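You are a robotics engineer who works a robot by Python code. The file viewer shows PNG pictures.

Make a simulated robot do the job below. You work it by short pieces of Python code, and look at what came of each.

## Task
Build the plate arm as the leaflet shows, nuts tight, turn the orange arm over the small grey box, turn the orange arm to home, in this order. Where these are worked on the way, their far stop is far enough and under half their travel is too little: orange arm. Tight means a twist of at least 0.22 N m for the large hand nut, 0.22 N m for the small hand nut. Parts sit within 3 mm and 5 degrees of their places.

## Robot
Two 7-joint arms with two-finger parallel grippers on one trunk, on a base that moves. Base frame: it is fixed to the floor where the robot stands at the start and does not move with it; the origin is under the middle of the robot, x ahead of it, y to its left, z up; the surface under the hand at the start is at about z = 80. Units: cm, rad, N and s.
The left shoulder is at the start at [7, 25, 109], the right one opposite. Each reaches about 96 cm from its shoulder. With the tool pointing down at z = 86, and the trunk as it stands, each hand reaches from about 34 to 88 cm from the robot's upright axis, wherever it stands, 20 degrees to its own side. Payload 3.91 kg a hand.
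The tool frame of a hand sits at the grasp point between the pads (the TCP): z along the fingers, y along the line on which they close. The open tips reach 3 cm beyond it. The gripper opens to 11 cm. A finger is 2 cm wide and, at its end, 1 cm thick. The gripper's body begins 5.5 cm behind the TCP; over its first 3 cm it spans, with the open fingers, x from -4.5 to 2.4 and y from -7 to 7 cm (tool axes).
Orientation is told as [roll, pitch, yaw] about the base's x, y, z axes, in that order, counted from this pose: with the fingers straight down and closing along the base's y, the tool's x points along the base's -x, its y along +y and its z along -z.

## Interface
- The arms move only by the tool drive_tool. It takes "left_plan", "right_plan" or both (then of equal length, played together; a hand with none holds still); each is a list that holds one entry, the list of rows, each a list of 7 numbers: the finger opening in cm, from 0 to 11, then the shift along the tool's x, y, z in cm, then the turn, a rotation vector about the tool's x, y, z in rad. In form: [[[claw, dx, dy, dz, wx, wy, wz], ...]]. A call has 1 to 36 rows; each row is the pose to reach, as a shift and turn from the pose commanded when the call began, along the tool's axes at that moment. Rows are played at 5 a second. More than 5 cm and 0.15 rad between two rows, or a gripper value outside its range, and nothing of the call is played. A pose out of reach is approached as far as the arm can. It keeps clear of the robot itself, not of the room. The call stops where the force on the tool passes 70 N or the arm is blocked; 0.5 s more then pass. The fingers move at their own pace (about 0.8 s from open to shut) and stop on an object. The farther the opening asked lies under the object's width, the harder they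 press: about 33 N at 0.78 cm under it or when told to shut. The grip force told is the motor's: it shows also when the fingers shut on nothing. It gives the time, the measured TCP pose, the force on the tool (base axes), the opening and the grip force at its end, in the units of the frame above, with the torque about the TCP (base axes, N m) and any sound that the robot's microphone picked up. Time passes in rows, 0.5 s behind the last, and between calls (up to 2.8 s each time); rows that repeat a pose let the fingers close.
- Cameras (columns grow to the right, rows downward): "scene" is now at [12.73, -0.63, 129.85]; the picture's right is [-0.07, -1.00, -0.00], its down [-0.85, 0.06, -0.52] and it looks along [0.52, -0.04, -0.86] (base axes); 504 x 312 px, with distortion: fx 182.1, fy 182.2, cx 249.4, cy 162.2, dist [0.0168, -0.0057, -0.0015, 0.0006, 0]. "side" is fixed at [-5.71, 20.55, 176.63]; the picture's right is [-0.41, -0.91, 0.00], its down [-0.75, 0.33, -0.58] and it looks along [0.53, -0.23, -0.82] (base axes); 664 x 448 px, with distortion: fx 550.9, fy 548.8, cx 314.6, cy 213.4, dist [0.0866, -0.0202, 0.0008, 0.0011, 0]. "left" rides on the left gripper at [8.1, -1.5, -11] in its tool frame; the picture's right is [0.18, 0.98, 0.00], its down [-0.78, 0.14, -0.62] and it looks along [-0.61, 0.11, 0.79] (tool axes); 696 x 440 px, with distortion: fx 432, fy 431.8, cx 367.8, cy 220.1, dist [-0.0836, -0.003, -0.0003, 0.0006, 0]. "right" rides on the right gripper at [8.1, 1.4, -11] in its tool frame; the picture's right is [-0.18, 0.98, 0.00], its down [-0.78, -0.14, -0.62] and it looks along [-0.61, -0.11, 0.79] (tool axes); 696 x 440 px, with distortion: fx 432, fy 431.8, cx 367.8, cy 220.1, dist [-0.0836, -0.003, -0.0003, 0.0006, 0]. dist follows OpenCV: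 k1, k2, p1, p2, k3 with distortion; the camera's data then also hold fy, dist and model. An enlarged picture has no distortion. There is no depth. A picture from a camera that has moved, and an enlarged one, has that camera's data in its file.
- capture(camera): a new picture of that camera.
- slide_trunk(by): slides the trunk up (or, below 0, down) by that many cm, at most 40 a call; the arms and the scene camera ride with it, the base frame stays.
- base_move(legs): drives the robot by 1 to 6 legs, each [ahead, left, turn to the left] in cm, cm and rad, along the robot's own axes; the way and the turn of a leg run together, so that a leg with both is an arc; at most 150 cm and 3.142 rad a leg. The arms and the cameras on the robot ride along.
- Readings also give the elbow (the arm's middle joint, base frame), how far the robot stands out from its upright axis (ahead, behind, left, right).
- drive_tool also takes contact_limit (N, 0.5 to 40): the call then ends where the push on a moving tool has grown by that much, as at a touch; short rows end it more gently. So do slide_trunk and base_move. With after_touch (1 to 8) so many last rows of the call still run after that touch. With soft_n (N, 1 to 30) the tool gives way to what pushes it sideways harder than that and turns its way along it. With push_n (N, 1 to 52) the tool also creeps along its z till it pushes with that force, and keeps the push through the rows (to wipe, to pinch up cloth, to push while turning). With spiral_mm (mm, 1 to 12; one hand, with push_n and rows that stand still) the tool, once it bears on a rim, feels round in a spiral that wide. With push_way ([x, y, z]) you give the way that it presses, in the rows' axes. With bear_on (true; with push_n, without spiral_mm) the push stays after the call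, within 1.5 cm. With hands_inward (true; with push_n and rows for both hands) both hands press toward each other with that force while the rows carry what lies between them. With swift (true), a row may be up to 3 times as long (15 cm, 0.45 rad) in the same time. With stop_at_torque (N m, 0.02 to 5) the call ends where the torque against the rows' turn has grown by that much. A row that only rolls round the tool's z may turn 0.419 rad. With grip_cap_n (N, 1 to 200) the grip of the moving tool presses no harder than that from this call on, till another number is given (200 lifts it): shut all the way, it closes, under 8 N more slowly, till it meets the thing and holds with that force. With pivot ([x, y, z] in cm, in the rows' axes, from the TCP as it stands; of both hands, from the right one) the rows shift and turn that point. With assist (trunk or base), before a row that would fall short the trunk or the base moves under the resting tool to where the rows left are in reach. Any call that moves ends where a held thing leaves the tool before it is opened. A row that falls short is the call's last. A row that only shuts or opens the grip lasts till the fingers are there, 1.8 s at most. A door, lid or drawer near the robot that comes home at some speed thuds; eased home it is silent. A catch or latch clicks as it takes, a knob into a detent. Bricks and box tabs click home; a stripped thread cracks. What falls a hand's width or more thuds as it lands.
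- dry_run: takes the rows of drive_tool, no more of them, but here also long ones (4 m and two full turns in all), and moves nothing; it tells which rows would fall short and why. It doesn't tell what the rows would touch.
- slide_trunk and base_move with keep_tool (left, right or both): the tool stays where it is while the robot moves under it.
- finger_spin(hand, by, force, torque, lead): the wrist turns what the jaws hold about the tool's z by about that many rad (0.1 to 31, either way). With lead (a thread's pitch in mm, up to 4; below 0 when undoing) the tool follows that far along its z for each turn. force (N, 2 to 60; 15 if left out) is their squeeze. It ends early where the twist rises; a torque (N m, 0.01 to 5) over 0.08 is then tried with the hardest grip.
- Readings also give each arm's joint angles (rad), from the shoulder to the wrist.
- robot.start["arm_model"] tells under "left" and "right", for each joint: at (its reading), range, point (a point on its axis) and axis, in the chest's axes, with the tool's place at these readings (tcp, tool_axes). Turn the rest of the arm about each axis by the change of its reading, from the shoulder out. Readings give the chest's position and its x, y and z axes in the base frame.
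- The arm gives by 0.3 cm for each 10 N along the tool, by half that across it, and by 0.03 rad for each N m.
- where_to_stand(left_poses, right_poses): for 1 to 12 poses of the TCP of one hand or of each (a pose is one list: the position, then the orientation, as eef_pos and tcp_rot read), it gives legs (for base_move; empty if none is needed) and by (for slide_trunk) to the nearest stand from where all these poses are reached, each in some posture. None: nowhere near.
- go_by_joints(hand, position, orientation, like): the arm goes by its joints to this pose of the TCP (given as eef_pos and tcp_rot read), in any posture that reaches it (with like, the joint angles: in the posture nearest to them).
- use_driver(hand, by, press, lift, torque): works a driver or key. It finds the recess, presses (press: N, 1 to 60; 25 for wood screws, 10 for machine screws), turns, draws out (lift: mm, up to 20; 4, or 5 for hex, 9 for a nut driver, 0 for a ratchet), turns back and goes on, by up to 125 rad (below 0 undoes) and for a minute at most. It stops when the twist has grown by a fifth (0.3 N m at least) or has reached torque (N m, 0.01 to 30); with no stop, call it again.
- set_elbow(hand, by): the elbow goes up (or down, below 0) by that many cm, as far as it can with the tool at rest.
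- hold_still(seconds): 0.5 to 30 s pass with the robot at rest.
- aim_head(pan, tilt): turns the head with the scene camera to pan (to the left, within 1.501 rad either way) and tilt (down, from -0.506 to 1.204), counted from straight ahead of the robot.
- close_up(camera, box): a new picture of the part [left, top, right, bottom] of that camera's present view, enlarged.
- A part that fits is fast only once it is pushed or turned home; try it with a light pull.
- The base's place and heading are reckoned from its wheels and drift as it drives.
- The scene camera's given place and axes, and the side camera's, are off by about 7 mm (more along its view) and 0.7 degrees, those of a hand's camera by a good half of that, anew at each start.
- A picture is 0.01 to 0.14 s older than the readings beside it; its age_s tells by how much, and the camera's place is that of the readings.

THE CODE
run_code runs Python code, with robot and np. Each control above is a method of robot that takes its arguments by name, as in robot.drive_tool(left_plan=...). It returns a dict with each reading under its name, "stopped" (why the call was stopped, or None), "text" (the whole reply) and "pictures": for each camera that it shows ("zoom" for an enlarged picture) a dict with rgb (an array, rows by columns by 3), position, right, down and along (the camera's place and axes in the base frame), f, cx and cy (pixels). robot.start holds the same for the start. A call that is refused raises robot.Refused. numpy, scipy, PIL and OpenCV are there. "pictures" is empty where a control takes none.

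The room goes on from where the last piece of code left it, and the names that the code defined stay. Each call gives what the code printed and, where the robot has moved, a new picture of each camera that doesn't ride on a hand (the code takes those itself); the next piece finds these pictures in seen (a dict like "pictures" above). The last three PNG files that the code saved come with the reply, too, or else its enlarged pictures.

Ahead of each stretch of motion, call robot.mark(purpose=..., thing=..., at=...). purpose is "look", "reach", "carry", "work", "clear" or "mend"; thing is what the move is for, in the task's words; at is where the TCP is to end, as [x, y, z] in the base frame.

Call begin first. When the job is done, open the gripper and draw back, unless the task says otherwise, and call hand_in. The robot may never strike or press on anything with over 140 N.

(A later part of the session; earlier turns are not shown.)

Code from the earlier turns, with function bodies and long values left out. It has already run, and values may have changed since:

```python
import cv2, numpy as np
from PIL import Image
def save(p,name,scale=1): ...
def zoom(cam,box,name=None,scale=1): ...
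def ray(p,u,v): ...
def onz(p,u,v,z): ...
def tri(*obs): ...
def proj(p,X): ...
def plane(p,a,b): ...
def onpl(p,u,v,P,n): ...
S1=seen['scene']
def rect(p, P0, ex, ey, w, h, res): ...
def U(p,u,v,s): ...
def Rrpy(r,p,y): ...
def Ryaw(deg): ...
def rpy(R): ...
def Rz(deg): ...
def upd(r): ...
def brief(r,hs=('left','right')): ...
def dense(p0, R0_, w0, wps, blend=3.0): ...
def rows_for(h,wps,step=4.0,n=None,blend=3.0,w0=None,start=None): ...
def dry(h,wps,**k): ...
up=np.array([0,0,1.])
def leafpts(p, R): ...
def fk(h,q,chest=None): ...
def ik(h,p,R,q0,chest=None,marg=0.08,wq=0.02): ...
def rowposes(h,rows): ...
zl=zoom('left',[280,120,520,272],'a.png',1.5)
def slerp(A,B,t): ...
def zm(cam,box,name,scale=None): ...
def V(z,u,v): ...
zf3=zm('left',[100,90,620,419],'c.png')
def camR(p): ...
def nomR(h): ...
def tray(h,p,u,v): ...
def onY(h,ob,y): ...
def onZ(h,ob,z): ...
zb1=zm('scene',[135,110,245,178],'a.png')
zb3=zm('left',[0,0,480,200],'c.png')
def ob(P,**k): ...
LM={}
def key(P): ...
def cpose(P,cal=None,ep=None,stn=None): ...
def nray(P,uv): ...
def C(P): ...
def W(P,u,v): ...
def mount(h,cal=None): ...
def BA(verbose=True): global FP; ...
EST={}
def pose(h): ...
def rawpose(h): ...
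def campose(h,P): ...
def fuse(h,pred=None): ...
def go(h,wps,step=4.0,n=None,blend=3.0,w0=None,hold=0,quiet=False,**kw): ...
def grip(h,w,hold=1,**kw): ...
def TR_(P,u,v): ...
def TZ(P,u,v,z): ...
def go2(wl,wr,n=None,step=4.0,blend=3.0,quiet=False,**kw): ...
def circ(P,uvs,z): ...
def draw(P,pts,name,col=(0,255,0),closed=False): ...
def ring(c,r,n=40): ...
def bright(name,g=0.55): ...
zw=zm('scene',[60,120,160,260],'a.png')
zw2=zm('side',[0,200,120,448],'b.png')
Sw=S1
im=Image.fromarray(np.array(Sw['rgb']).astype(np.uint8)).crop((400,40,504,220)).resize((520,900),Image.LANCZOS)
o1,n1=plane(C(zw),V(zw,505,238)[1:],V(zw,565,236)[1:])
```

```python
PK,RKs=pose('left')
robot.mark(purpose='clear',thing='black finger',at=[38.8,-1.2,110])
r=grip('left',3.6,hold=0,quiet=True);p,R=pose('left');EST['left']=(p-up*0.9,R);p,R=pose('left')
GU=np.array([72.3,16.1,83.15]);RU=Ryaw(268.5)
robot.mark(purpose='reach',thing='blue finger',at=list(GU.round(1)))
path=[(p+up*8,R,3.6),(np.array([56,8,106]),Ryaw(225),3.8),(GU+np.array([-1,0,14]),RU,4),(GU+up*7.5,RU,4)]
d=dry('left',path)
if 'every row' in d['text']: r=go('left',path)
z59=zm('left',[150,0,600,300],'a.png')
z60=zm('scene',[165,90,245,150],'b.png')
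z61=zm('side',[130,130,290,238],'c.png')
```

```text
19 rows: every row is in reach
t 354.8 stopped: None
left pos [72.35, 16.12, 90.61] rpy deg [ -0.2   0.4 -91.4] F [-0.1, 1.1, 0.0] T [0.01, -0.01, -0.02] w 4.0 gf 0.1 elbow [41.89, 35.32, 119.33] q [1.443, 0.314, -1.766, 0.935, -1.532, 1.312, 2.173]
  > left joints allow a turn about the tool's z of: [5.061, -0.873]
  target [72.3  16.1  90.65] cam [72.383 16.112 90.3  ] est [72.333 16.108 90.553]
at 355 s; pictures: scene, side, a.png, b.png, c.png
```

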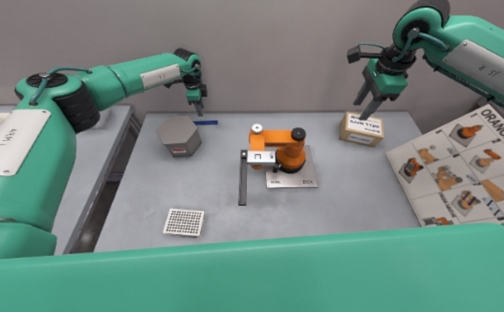

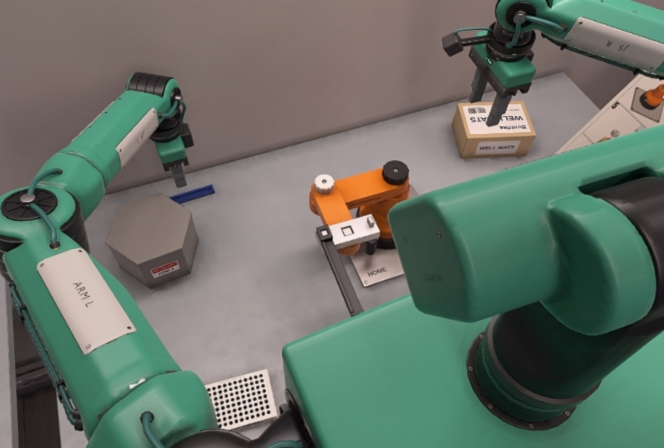

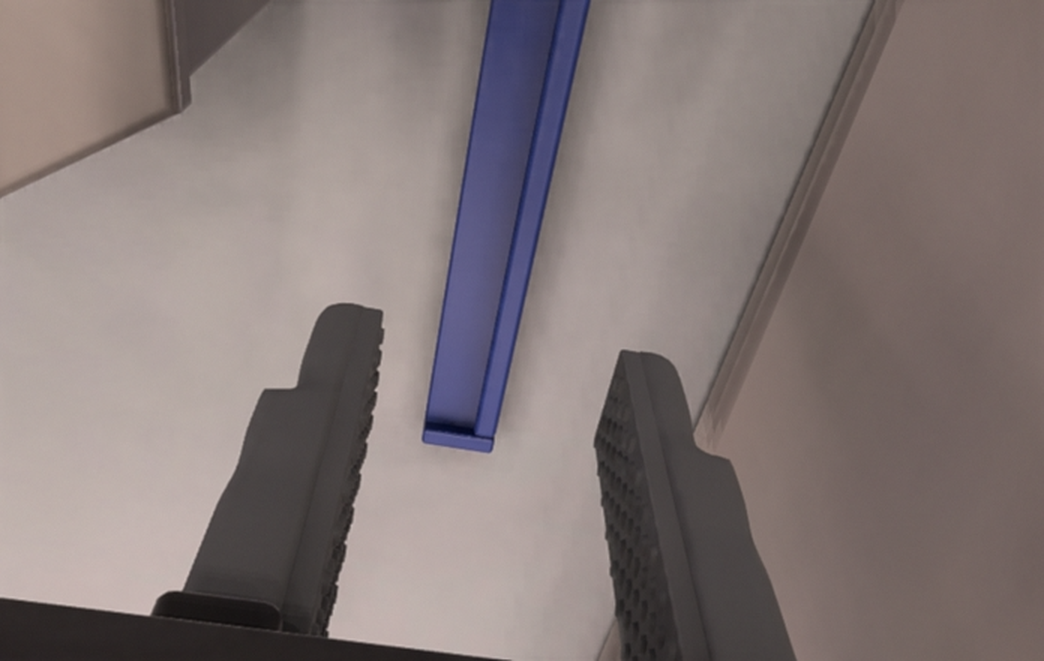

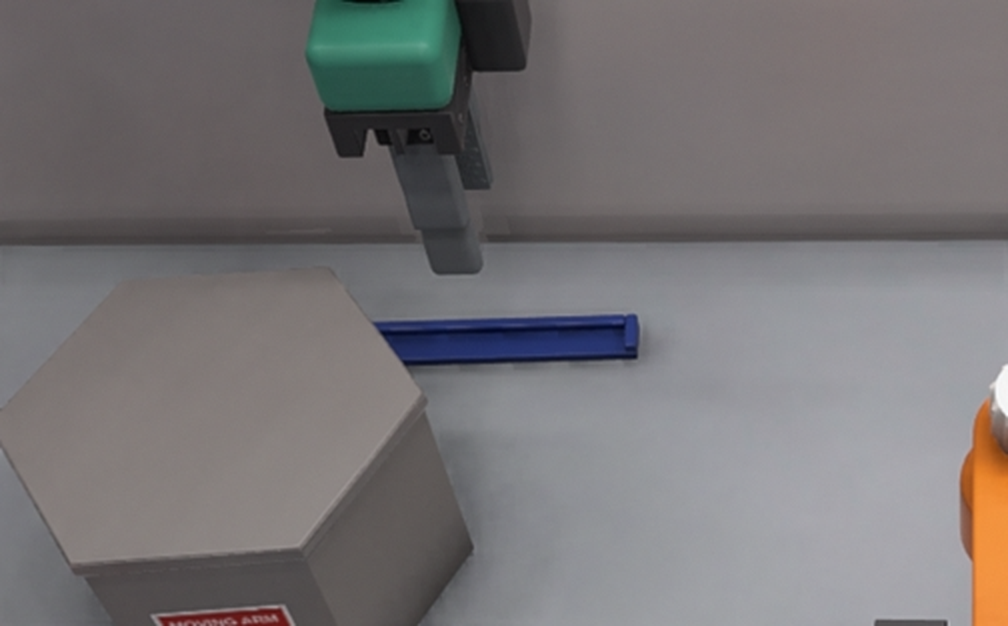

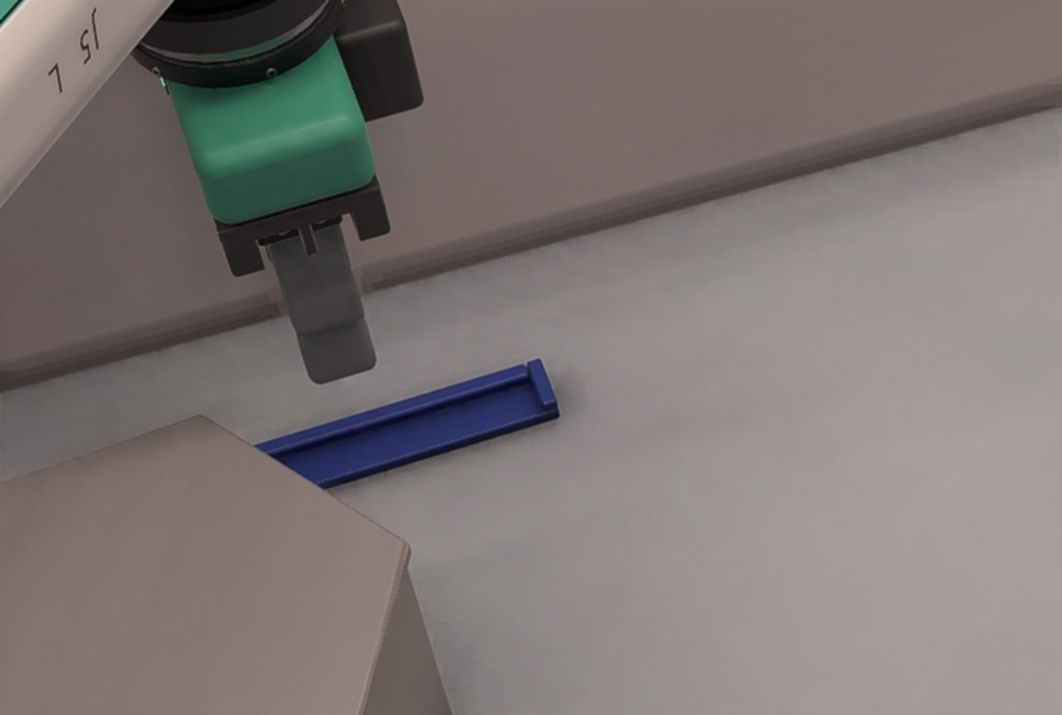

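```python
p,R=pose('left')
a=[TZ(z59,*uv,p[2]-80.4) for uv in [(491,2),(427,420)]];b=[TZ(z59,*uv,p[2]-81.1) for uv in [(589,2),(496,435)]];print(a,b)
print('tip',tri(W(z59,492,452),W(z60,636,314)),tri(W(z59,423,442),W(z60,638,347)))
print('pod corner',p+R@TZ(z59,176,112,p[2]-90.07),'edge',[p+R@TZ(z59,*uv,p[2]-80) for uv in [(871,2),(700,420)]])
an=np.degrees(np.arctan2(*(a[0]-a[1]+b[0]-b[1])[1::-1]));print(an)
y0=(np.interp(0,[a[1][0],a[0][0]],[a[1][1],a[0][1]])+np.interp(0,[b[1][0],b[0][0]],[b[1][1],b[0][1]]))/2;print(y0)
```

```text
[array([ 4.498, -0.935, 10.153]), array([-6.134, -0.908, 10.153])] [array([4.978, 0.995, 9.453]), array([-5.806,  1.   ,  9.453])]
tip (array([73.203,  9.774, 80.888]), array([0.051, 0.051])) (array([71.292,  9.686, 80.738]), array([0.068, 0.068]))
pod corner [67.796 20.559 90.094] edge [array([79.47 , 21.849, 80.007]), array([78.928, 10.976, 79.97 ])]
-0.08595099085535994
0.036913703964432276
at 355 s; pictures: none, as the robot has not moved
```

```python
GU=p+R@np.array([0,0.04,0]);GU[2]=83.12;RU=Ryaw(268.6)
r=go('left',[(GU+up*4.5,RU,3.8)],n=3,quiet=True)
r=go('left',[(GU,RU,3.6)],n=9,contact_limit=4)
if r['stopped'] is None:
    r=grip('left',0)
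z62=zm('left',[230,20,510,280],'a.png')
```

```text
t 358.2 stopped: None
left pos [72.41, 16.19, 83.2] rpy deg [ -0.2  -0.4 -91.6] F [-0.1, 0.1, 0.5] T [-0.07, 0.01, -0.02] w 3.67 gf 0.1 elbow [41.86, 33.1, 114.98] q [1.333, 0.255, -1.772, 0.794, -1.548, 1.22, 2.1]
  > left joints allow a turn about the tool's z of: [5.061, -0.873]
  target [72.373 16.107 83.12 ] cam [72.537 16.253 83.053] est [72.423 16.164 83.123]
t 358.9 stopped: None
left pos [72.4, 16.21, 83.08] rpy deg [  0.3  -0.3 -91.6] F [0.4, 0.6, 0.0] T [-0.01, 0.0, 0.01] w 1.89 gf 33.2 elbow [41.41, 33.48, 114.97] q [1.333, 0.264, -1.775, 0.81, -1.555, 1.211, 2.11]
  > left_mean force: [0.09, -0.2, 0.24]
  > right_mean force: [0.06, -0.2, -0.19]
  > left joints allow a turn about the tool's z of: [5.061, -0.873]
  target [72.423 16.164 83.123] cam [72.371 16.139 82.991] est [72.404 16.169 83.079]
at 359 s; pictures: scene, side, a.png
```

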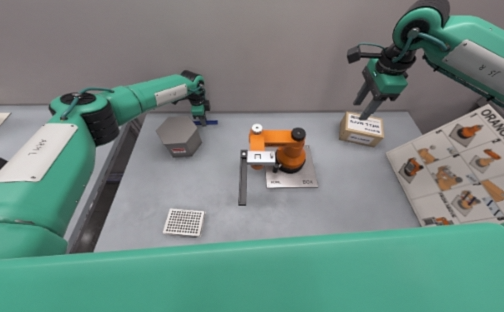

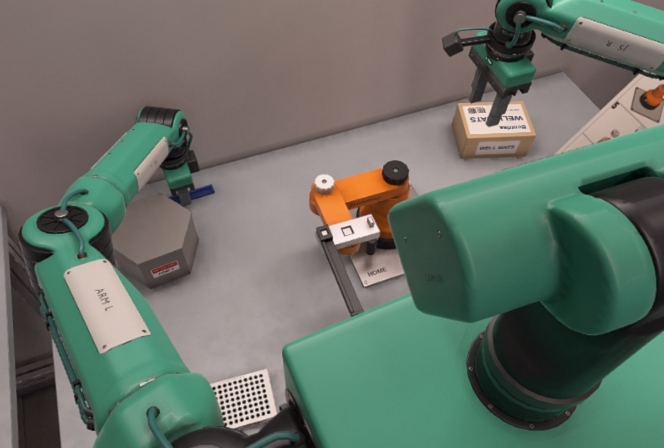

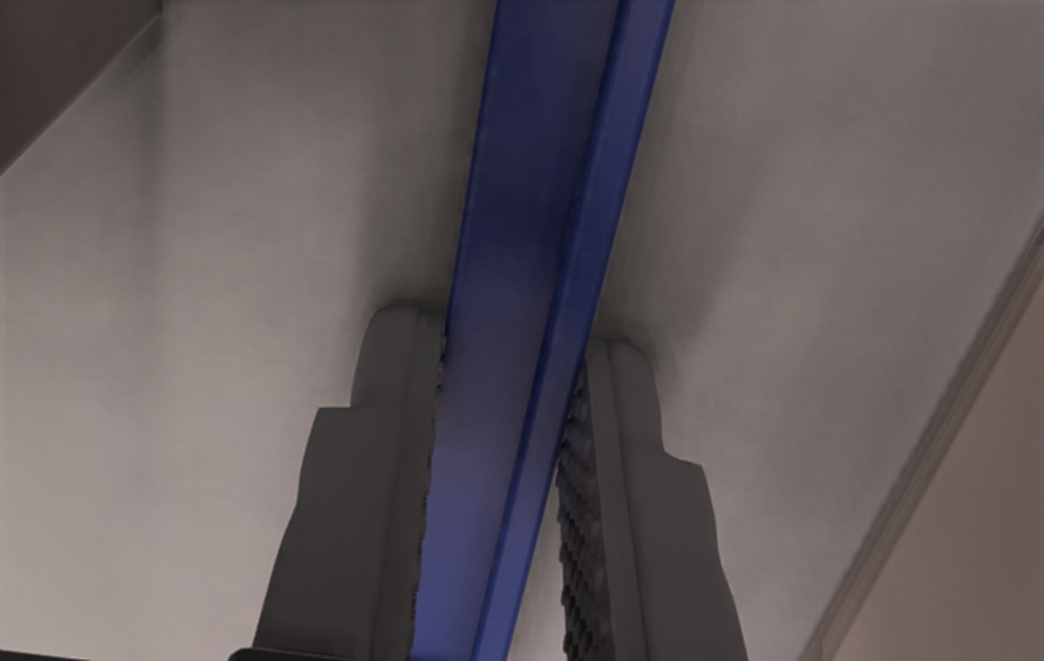

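```python
p,R=pose('left');Q=p+np.array([-2,-11,0.08])
robot.mark(purpose='carry',thing='blue finger',at=list(Q.round(1)))
r=go('left',[(p+np.array([0,-1,1.2]),R,0),(Q+np.array([0,1,1.2]),R,0),(Q,R,0)],n=8,blend=1)
r=grip('left',3.8,hold=0,quiet=True)
p,R=pose('left');Q2=p+R@np.array([8.25,0,0]);Q2[2]=83.25
robot.mark(purpose='reach',thing='blue finger',at=list(Q2.round(1)))
r=go('left',[(p+R@np.array([2,0,-0.6]),R,3.8),(Q2+R@np.array([-2,0,-0.5]),R,3.8),(Q2,R,3.8)],n=6,blend=1)
z63=zm('left',[270,110,470,260],'a.png')
z64=zm('scene',[175,100,265,156],'b.png')
```

```text
t 360.8 stopped: None
left pos [70.54, 5.12, 83.12] rpy deg [  0.2  -0.3 -91.6] F [0.5, -0.5, 0.3] T [-0.02, 0.02, 0.0] w 1.89 gf 33.5 elbow [42.16, 26.82, 114.77] q [1.33, 0.094, -1.78, 0.784, -1.58, 1.227, 2.258]
  > left joints allow a turn about the tool's z of: [5.236, -0.698]
  target [70.404  5.169 83.159] cam [70.484  5.015 83.095] est [70.458  5.118 83.133]
t 362.9 stopped: None
left pos [70.66, 13.36, 83.3] rpy deg [  0.2  -0.2 -91.7] F [-0.4, -0.3, 0.9] T [-0.03, 0.04, -0.02] w 3.8 gf 0.1 elbow [41.9, 33.54, 115.9] q [1.356, 0.26, -1.813, 0.902, -1.552, 1.199, 2.206]
  > left joints allow a turn about the tool's z of: [5.061, -0.698]
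  target [70.692 13.343 83.25 ] cam [70.765 13.393 83.296] est [70.702 13.36  83.274]
at 363 s; pictures: scene, side, a.png, b.png
```

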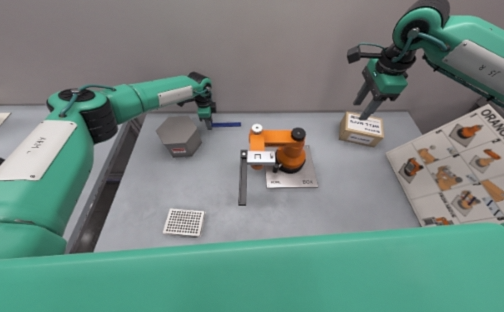

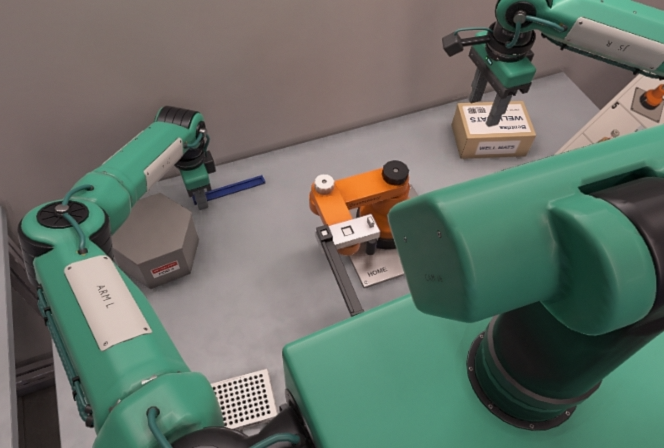

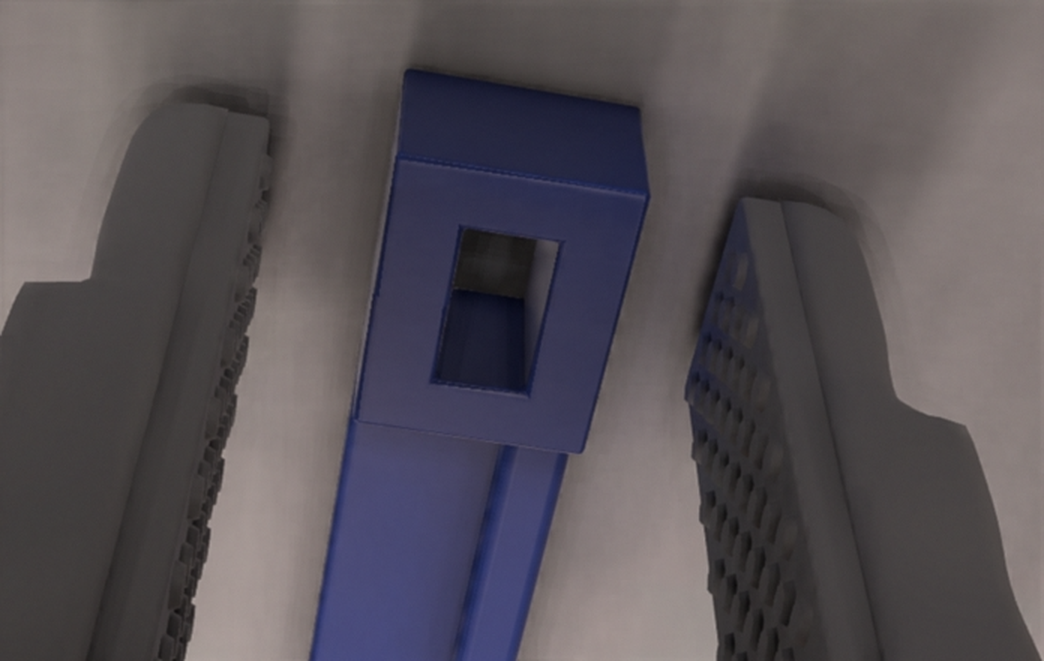

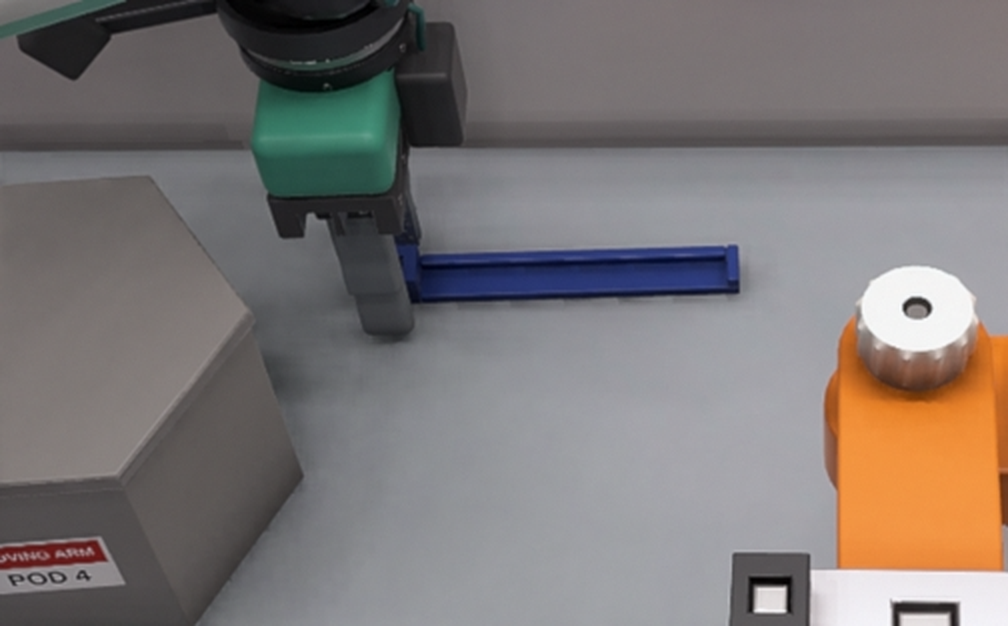

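```python
r=grip('left',0)
p,R=pose('left');zu=p[2]-81.42
HU=np.mean([TZ(z63,*uv,zu) for uv in [(459,224),(566,241),(530,398),(429,382)]],0);print(HU);HU=HU*[1,0,0]
RU2=Ryaw(175.2);TU=np.array([38.14,-9.2,0])-RU2@HU;TU[2]=101.05+(p[2]-80)
robot.mark(purpose='carry',thing='blue finger',at=list(TU.round(1)))
path=[(p+np.array([-1,0,13]),R,0),(np.array([64,9,108]),Ryaw(255),0),(np.array([48,-3,112]),Ryaw(200),0),(TU+up*7.5,RU2,0),(TU+up*5.5,RU2,0)]
d=dry('left',path,step=4)
if 'every row' in d['text'] and r['left_width']>1.5: r=go('left',path,step=4)
z65=zm('left',[200,30,500,250],'a.png')
z66=zm('scene',[215,120,305,215],'b.png')
```

```text
t 363.9 stopped: None
left pos [70.62, 13.43, 83.35] rpy deg [  0.1  -0.2 -91.7] F [0.5, 0.3, 0.1] T [0.0, 0.0, -0.02] w 1.88 gf 33.4 elbow [41.9, 33.54, 115.9] q [1.356, 0.262, -1.815, 0.904, -1.552, 1.201, 2.208]
  > left_mean force: [-0.16, -0.11, -0.12]
  > right_mean force: [0.27, -0.14, 0.08]
  > left joints allow a turn about the tool's z of: [5.061, -0.698]
  target [70.702 13.36  83.274] cam [70.699 13.418 83.293] est [70.681 13.392 83.298]
[-0.003  0.072  1.878]
21 rows: every row is in reach
t 368.6 stopped: None
left pos [38.24, -9.43, 109.99] rpy deg [  0.1  -0.1 175.3] F [0.3, -0.2, 0.1] T [0.03, -0.05, 0.0] w 1.88 gf 33.0 elbow [43.07, 27.52, 130.66] q [1.724, 0.112, -1.59, 1.885, -1.431, 1.518, 1.688]
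  > left joints allow a turn about the tool's z of: [4.538, -1.92]
  target [ 38.143  -9.2   109.848] cam [ 38.137  -9.565 109.822] est [ 38.166  -9.349 109.877]
at 369 s; pictures: scene, side, a.png, b.png
```

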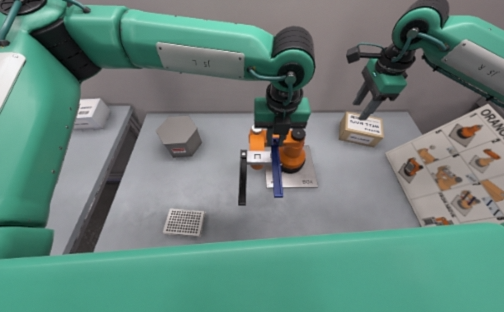

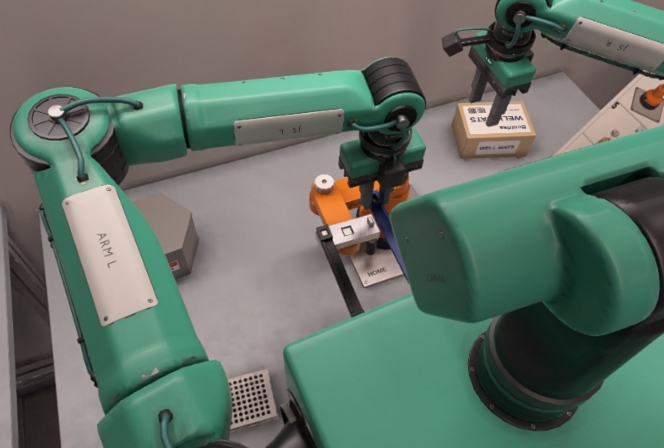

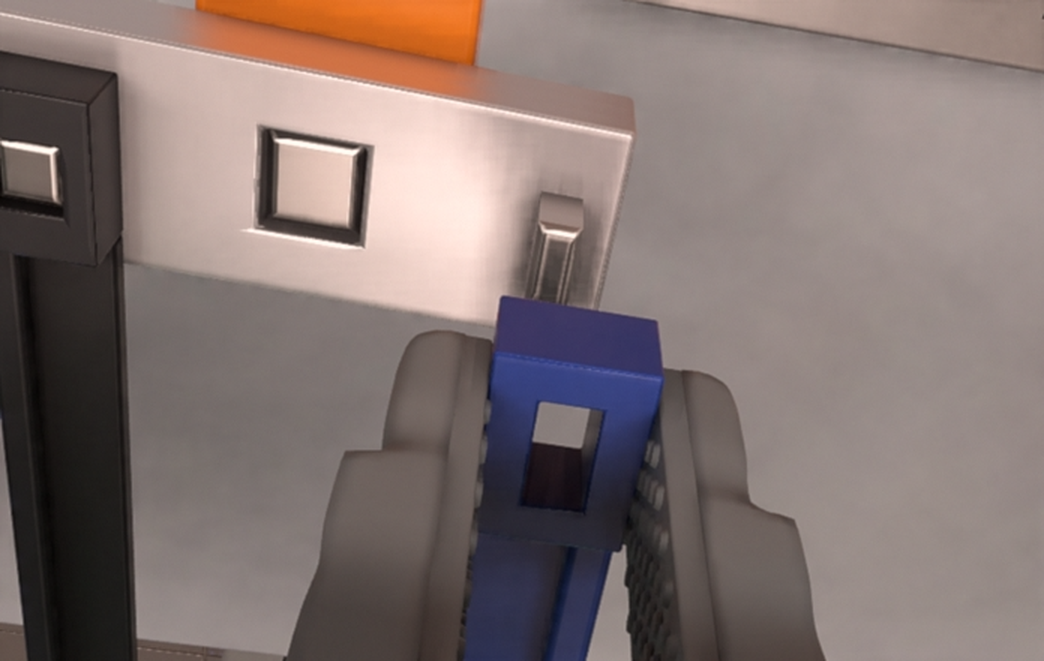

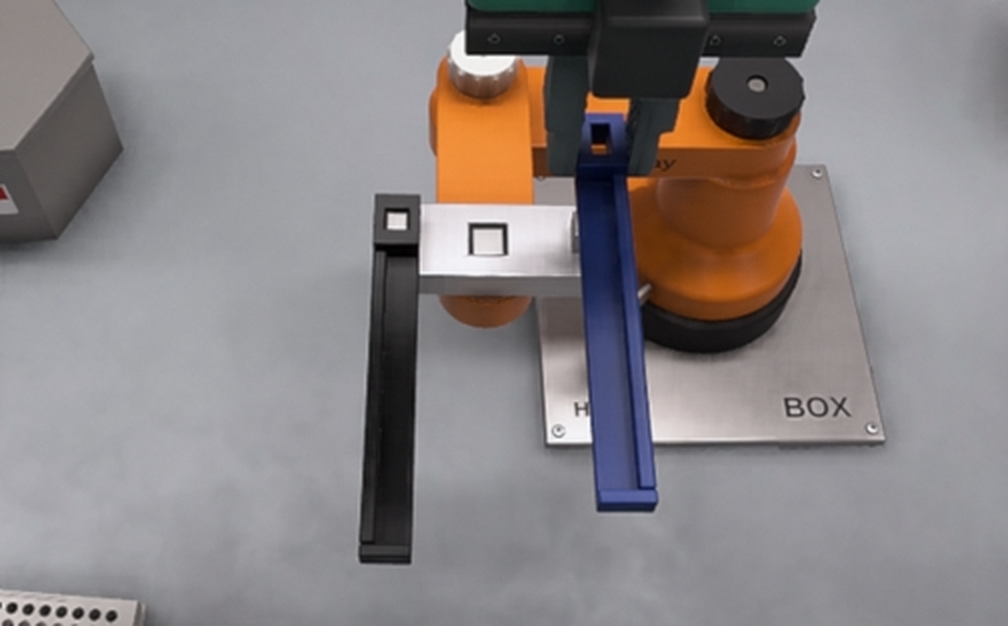

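```python
p,R=pose('left')
a=np.array([TZ(z65,*uv,p[2]-102.3) for uv in [(537,221),(583,227)]]);b=np.array([TZ(z65,*uv,p[2]-101.07) for uv in [(539,193),(582,198)]]);print(a,b)
c=np.array([TZ(z65,*uv,p[2]-101.07) for uv in [(257,123),(375,144),(364,248),(252,230)]]).mean(0);print('bar centre',c)
h=np.mean([TZ(z65,*uv,1.88) for uv in [(536,399),(607,410),(585,515),(519,505)]],0);print('hole',h)
E_=np.array([TZ(z65,*uv,p[2]-101.0) for uv in [(2,16),(631,134)]]);print(np.degrees(np.arctan2(*(E_[1]-E_[0])[:2])))
dx=((a[:,0].mean()-0.7)+(b[:,0].mean()-0.7)+c[0])/3-h[0];dy=(a[:,1].mean()+b[:,1].mean())/2-h[1];print(dx,dy)
```

```text
[[ 0.524 -0.517  7.577]
 [ 0.557  0.196  7.577]] [[ 0.486 -0.511  8.807]
 [ 0.53   0.188  8.807]]
bar centre [-0.09  -4.122  8.807]
hole [-0.034  0.024  1.88 ]
-0.1309311254415258
-0.11307313447075162 -0.1853592839937654
at 369 s; pictures: none, as the robot has not moved
```

```python
TU=p+R@np.array([-0.10,-0.185,0]);TU[2]=104.37;RU2=Ryaw(175.2)
r=go('left',[(TU+up*2.0,RU2,0)],n=4,quiet=True)
r=go('left',[(TU,RU2,0)],n=8,contact_limit=5)
if pose('left')[0][2]<104.9:
    robot.mark(purpose='work',thing='blue finger',at=list(TU.round(1)))
    r=upd(robot.drive_tool(left_plan=[[[0,0,0,0,0,0,0]]*7],push_n=24));brief(r,('left',));fuse('left');print(EST['left'][0])
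z67=zm('left',[290,130,450,250],'a.png')
z68=zm('scene',[215,130,305,215],'b.png')
z69=zm('scene',[150,195,220,245],'c.png')
```

```text
t 371.3 stopped: stopped in row 6 (left hand): the force on the tool changed by as much as was asked; the commanded pose now lies on the row's line, as far along as the tool got
left pos [38.16, -9.27, 105.51] rpy deg [  0.2  -0.2 175.3] F [-1.3, -0.4, -1.4] T [-0.06, 0.0, 0.02] w 1.88 gf 33.1 elbow [43.22, 27.55, 128.18] q [1.665, 0.113, -1.653, 1.901, -1.508, 1.47, 1.7]
  > left joints allow a turn about the tool's z of: [4.538, -1.222]
  > stopped in row 6 (left hand): the force on the tool changed by as much as was asked; the commanded pose now lies on the row's line, as far along as the tool got
  target [ 38.081  -9.156 104.37 ] cam [ 38.055  -9.237 105.351] est [ 38.108  -9.253 105.43 ]
at 371 s; pictures: scene, side, a.png, b.png, c.png
```

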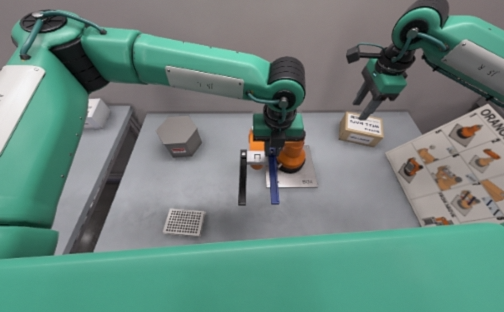

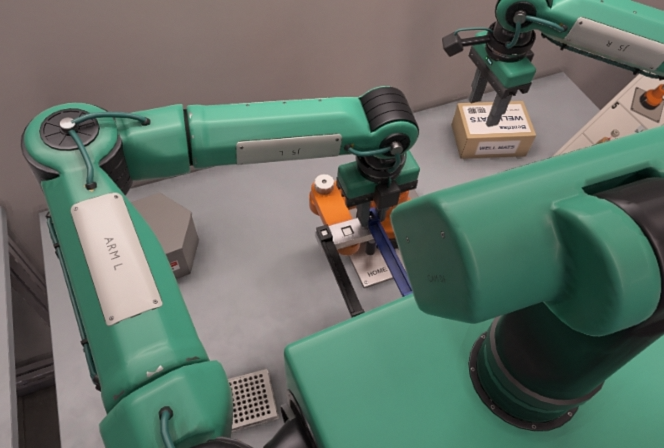

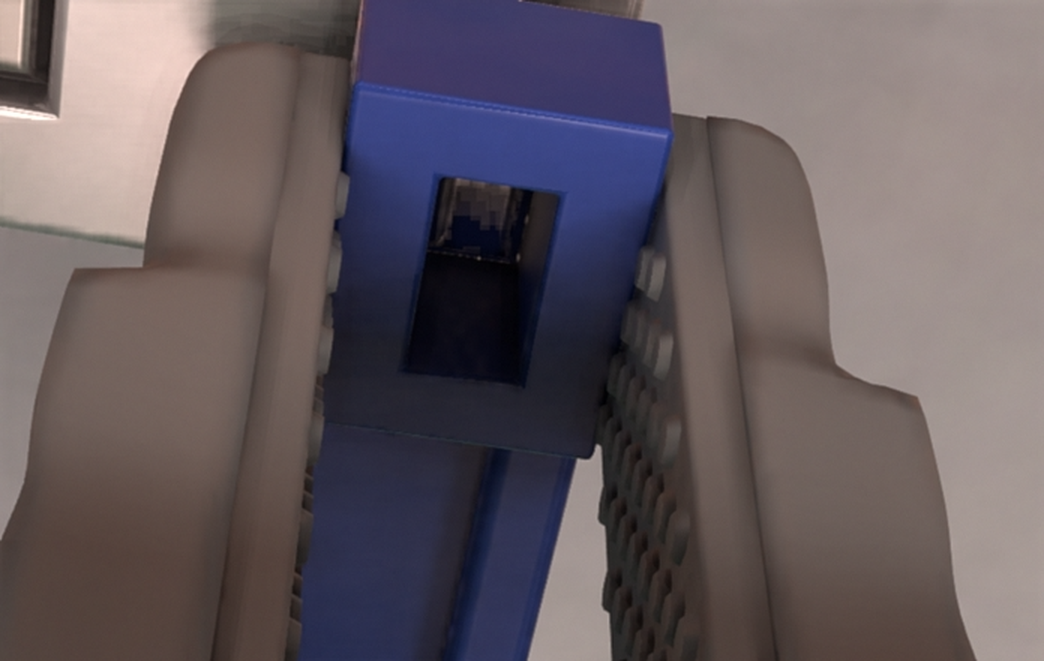

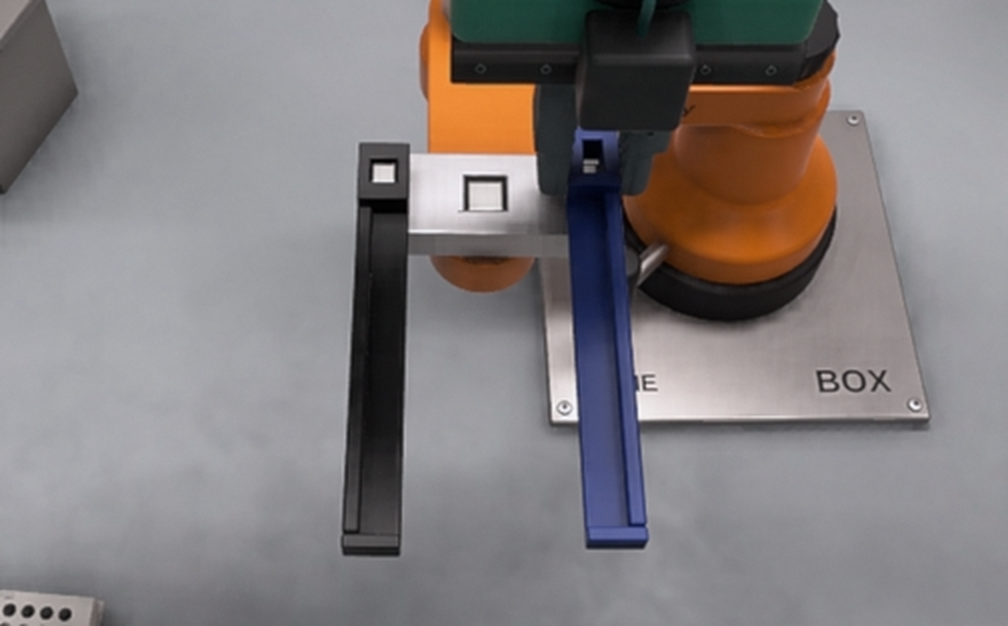

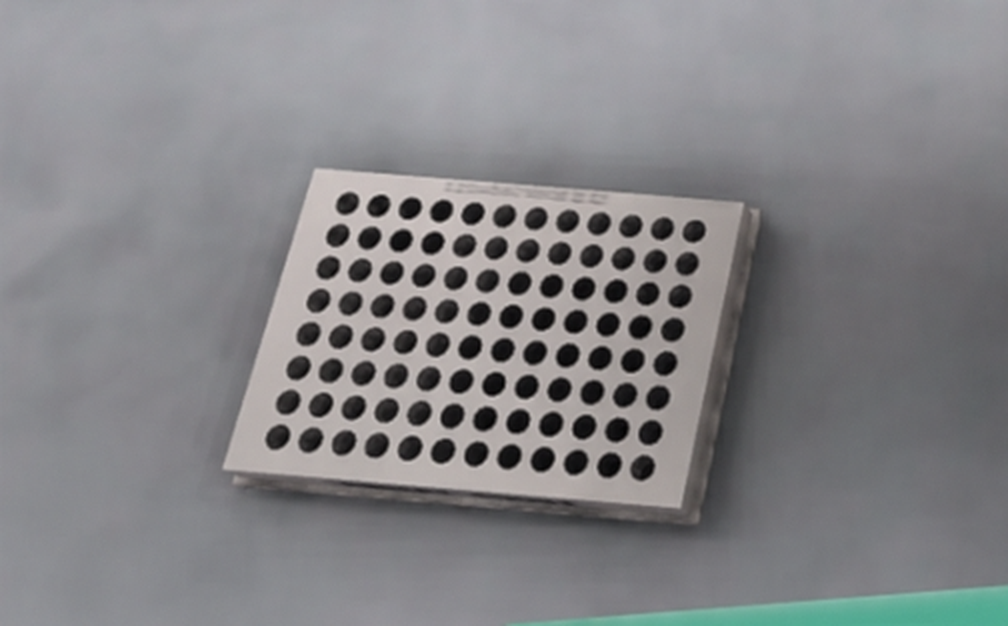

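```python
print('hole now',np.mean([TZ(z67,*uv,1.88) for uv in [(435,173),(564,193),(526,389),(401,372)]],0),'before',h)
print('hub bottom edge now',TZ(z67,661,24,3.3),'before',TZ(z65,657,321,3.3),' top now',TZ(z67,672,132,1.88),'before',TZ(z65,662,377,1.88))
print('hole bottom far edge',TZ(z67,425,252,3.25),TZ(z67,519,262,3.25),'peg top',TZ(z67,440,240,3.0),TZ(z67,510,250,3.0))
print('tip blue',onz(*W(z68,617,535),103.2),'tip black',onz(*W(z68,372,541),102.1))
z70=zm('left',[330,140,410,200],'a.png');bright('a.png')
z71=zm('scene',[255,140,295,165],'b.png');bright('b.png',0.7)
```

```text
hole now [-0.041  0.03   1.88 ] before [-0.034  0.024  1.88 ]
hub bottom edge now [1.291 0.994 3.3  ] before [1.282 0.987 3.3  ]  top now [1.276 0.995 1.88 ] before [1.286 0.974 1.88 ]
hole bottom far edge [-0.72  -0.268  3.25 ] [-0.682  0.402  3.25 ] peg top [-0.448 -0.199  3.   ] [-0.44   0.293  3.   ]
tip blue [ 23.654  -8.115 103.2  ] tip black [ 24.393  -0.133 102.1  ]
at 371 s; pictures: a.png, b.png
```

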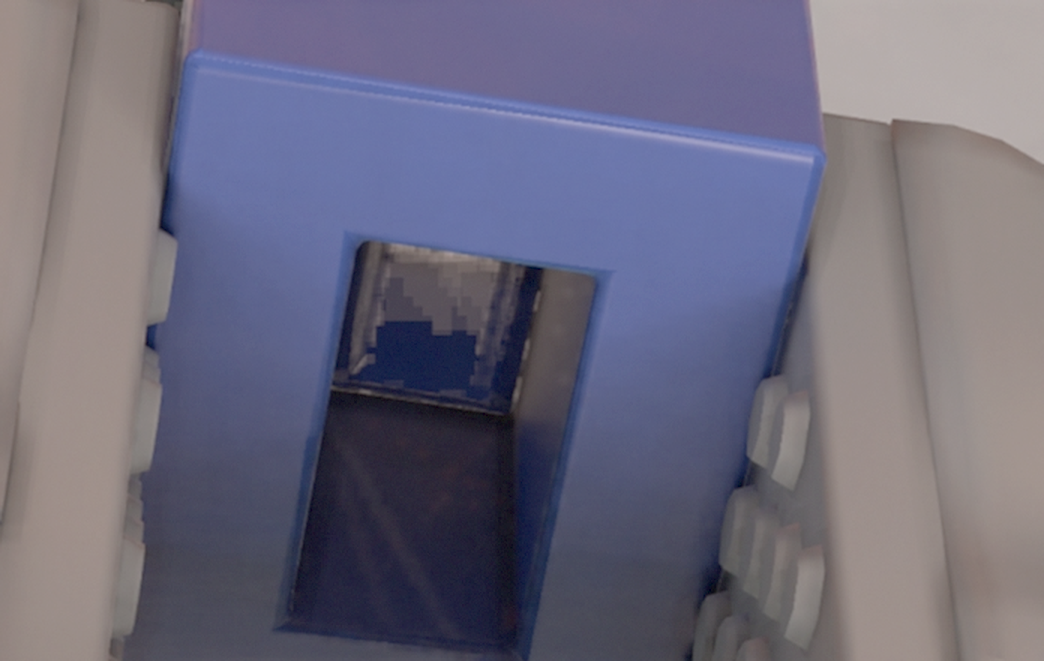

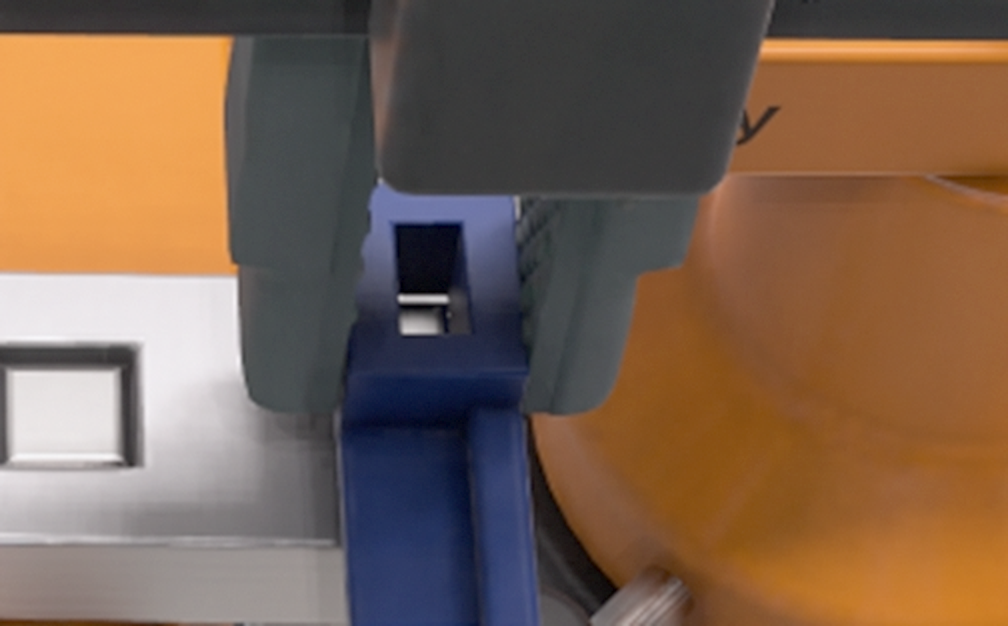

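```python
p,R=pose('left');Q=p+R@np.array([-0.09,0,0])
robot.mark(purpose='work',thing='blue finger',at=list(TU.round(1)))
T2=Q.copy();T2[2]=104.4
r=go('left',[(Q,R,0),(T2,R,0)],n=6,blend=0,contact_limit=7)
if pose('left')[0][2]<104.95:
    r=upd(robot.drive_tool(left_plan=[[[0,0,0,0,0,0,0]]*7],push_n=24));brief(r,('left',));fuse('left');print(EST['left'][0])
z67=zm('left',[290,130,450,250],'a.png')
z68=zm('scene',[215,130,305,215],'b.png')
```

```text
t 372.8 stopped: None
left pos [37.96, -9.26, 104.66] rpy deg [ -0.2  -0.1 175.2] F [-1.5, -2.9, 0.7] T [-0.09, 0.03, 0.01] w 1.88 gf 32.6 elbow [43.34, 27.42, 127.83] q [1.655, 0.112, -1.667, 1.899, -1.522, 1.463, 1.7]
  > left joints allow a turn about the tool's z of: [4.538, -1.222]
  target [ 38.018  -9.246 104.4  ] cam [ 38.044  -9.188 104.539] est [ 38.01   -9.235 104.5  ]
t 374.3 stopped: None
left pos [37.97, -9.2, 104.16] rpy deg [ -0.2   0.2 175.4] F [-2.2, -1.9, 24.0] T [0.13, -0.02, -0.02] w 1.88 gf 32.4 elbow [43.31, 27.11, 127.48] q [1.648, 0.106, -1.674, 1.894, -1.532, 1.461, 1.7]
  > left_mean force: [-1.46, -1.49, 17.6]
  > right_mean force: [-0.05, -0.24, 0.17]
  > left joints allow a turn about the tool's z of: [4.538, -1.222]
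  > heard: snap
[ 38.027  -9.218 104.137]
at 374 s; pictures: scene, side, a.png, b.png
```

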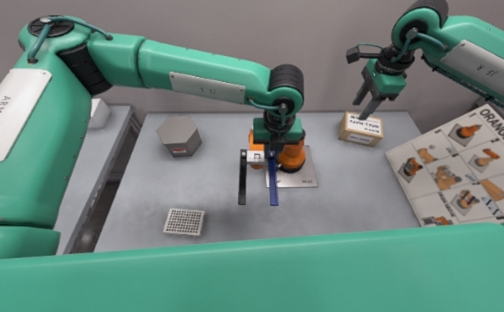

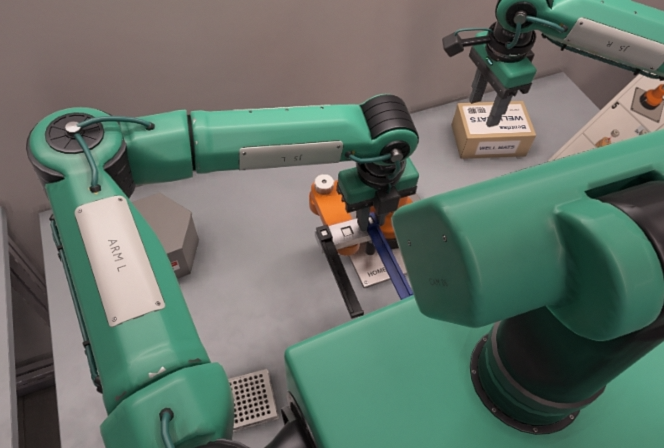

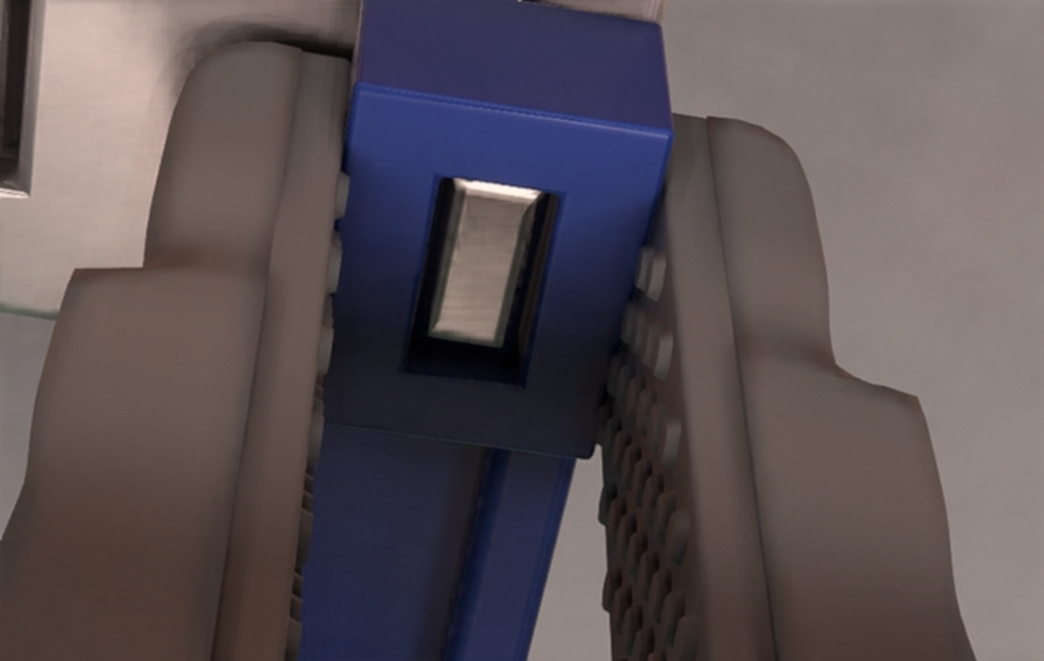

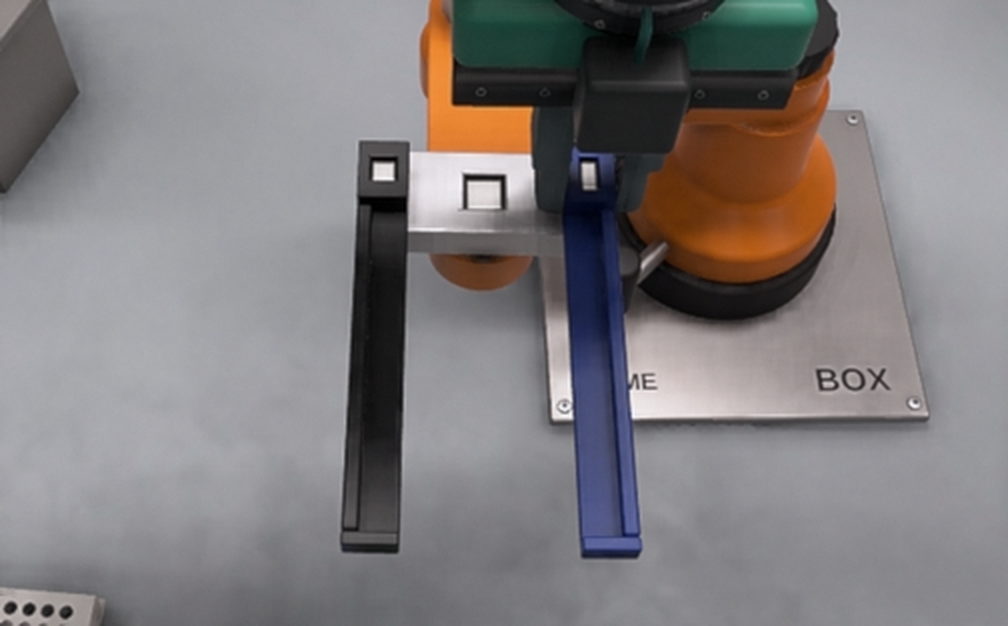

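```python
PU,RUs=pose('left')
Pc=np.array([onz(*W(z69,*uv),81.44) for uv in [(316,168),(744,202),(680,508),(223,469)]]);print(Pc,Pc.mean(0),np.linalg.norm(Pc-np.roll(Pc,1,0),axis=1))
u_=Pc[0]-Pc[1]+Pc[3]-Pc[2];hp=np.degrees(np.arctan2(u_[1],u_[0]));print(hp)
robot.mark(purpose='clear',thing='blue finger',at=[38,-9.2,110])
r=grip('left',3.6,hold=0,quiet=True);p,R=pose('left');EST['left']=(p-up*0.9,R);p,R=pose('left')
GPl=Pc.mean(0);GPl[2]=83.7;RPl=Ryaw(hp)
robot.mark(purpose='reach',thing='well plate',at=list(GPl.round(1)))
path=[(p+up*8.5,R,4),(np.array([32,10,110]),Ryaw(125),8),(GPl+up*17,RPl,10.6),(GPl+up*9,RPl,10.6)]
d=dry('left',path)
if 'every row' in d['text']: r=go('left',path)
z72=zm('left',[130,0,620,310],'a.png')
z73=zm('scene',[222,140,302,215],'b.png')
z74=zm('side',[300,205,420,330],'c.png')
```

```text
[[31.321 25.777 81.44 ]
 [29.467 13.603 81.44 ]
 [21.424 14.845 81.44 ]
 [23.286 27.02  81.44 ]] [26.375 20.312 81.44 ] [ 8.131 12.314  8.138 12.316]
81.3239532010982
20 rows: left hand would fall short: row 14, 15, 16, 17, 18, 19, 20 (row 14: joint 4 at its end (1 is at the shoulder); short by 1.3 cm and 0.07 rad; the last pose is in reach with the trunk moved by 5.0 cm; with assist the robot looks for a place from which the rows are in reach)
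at 376 s; pictures: scene, side, a.png, b.png, c.png
```

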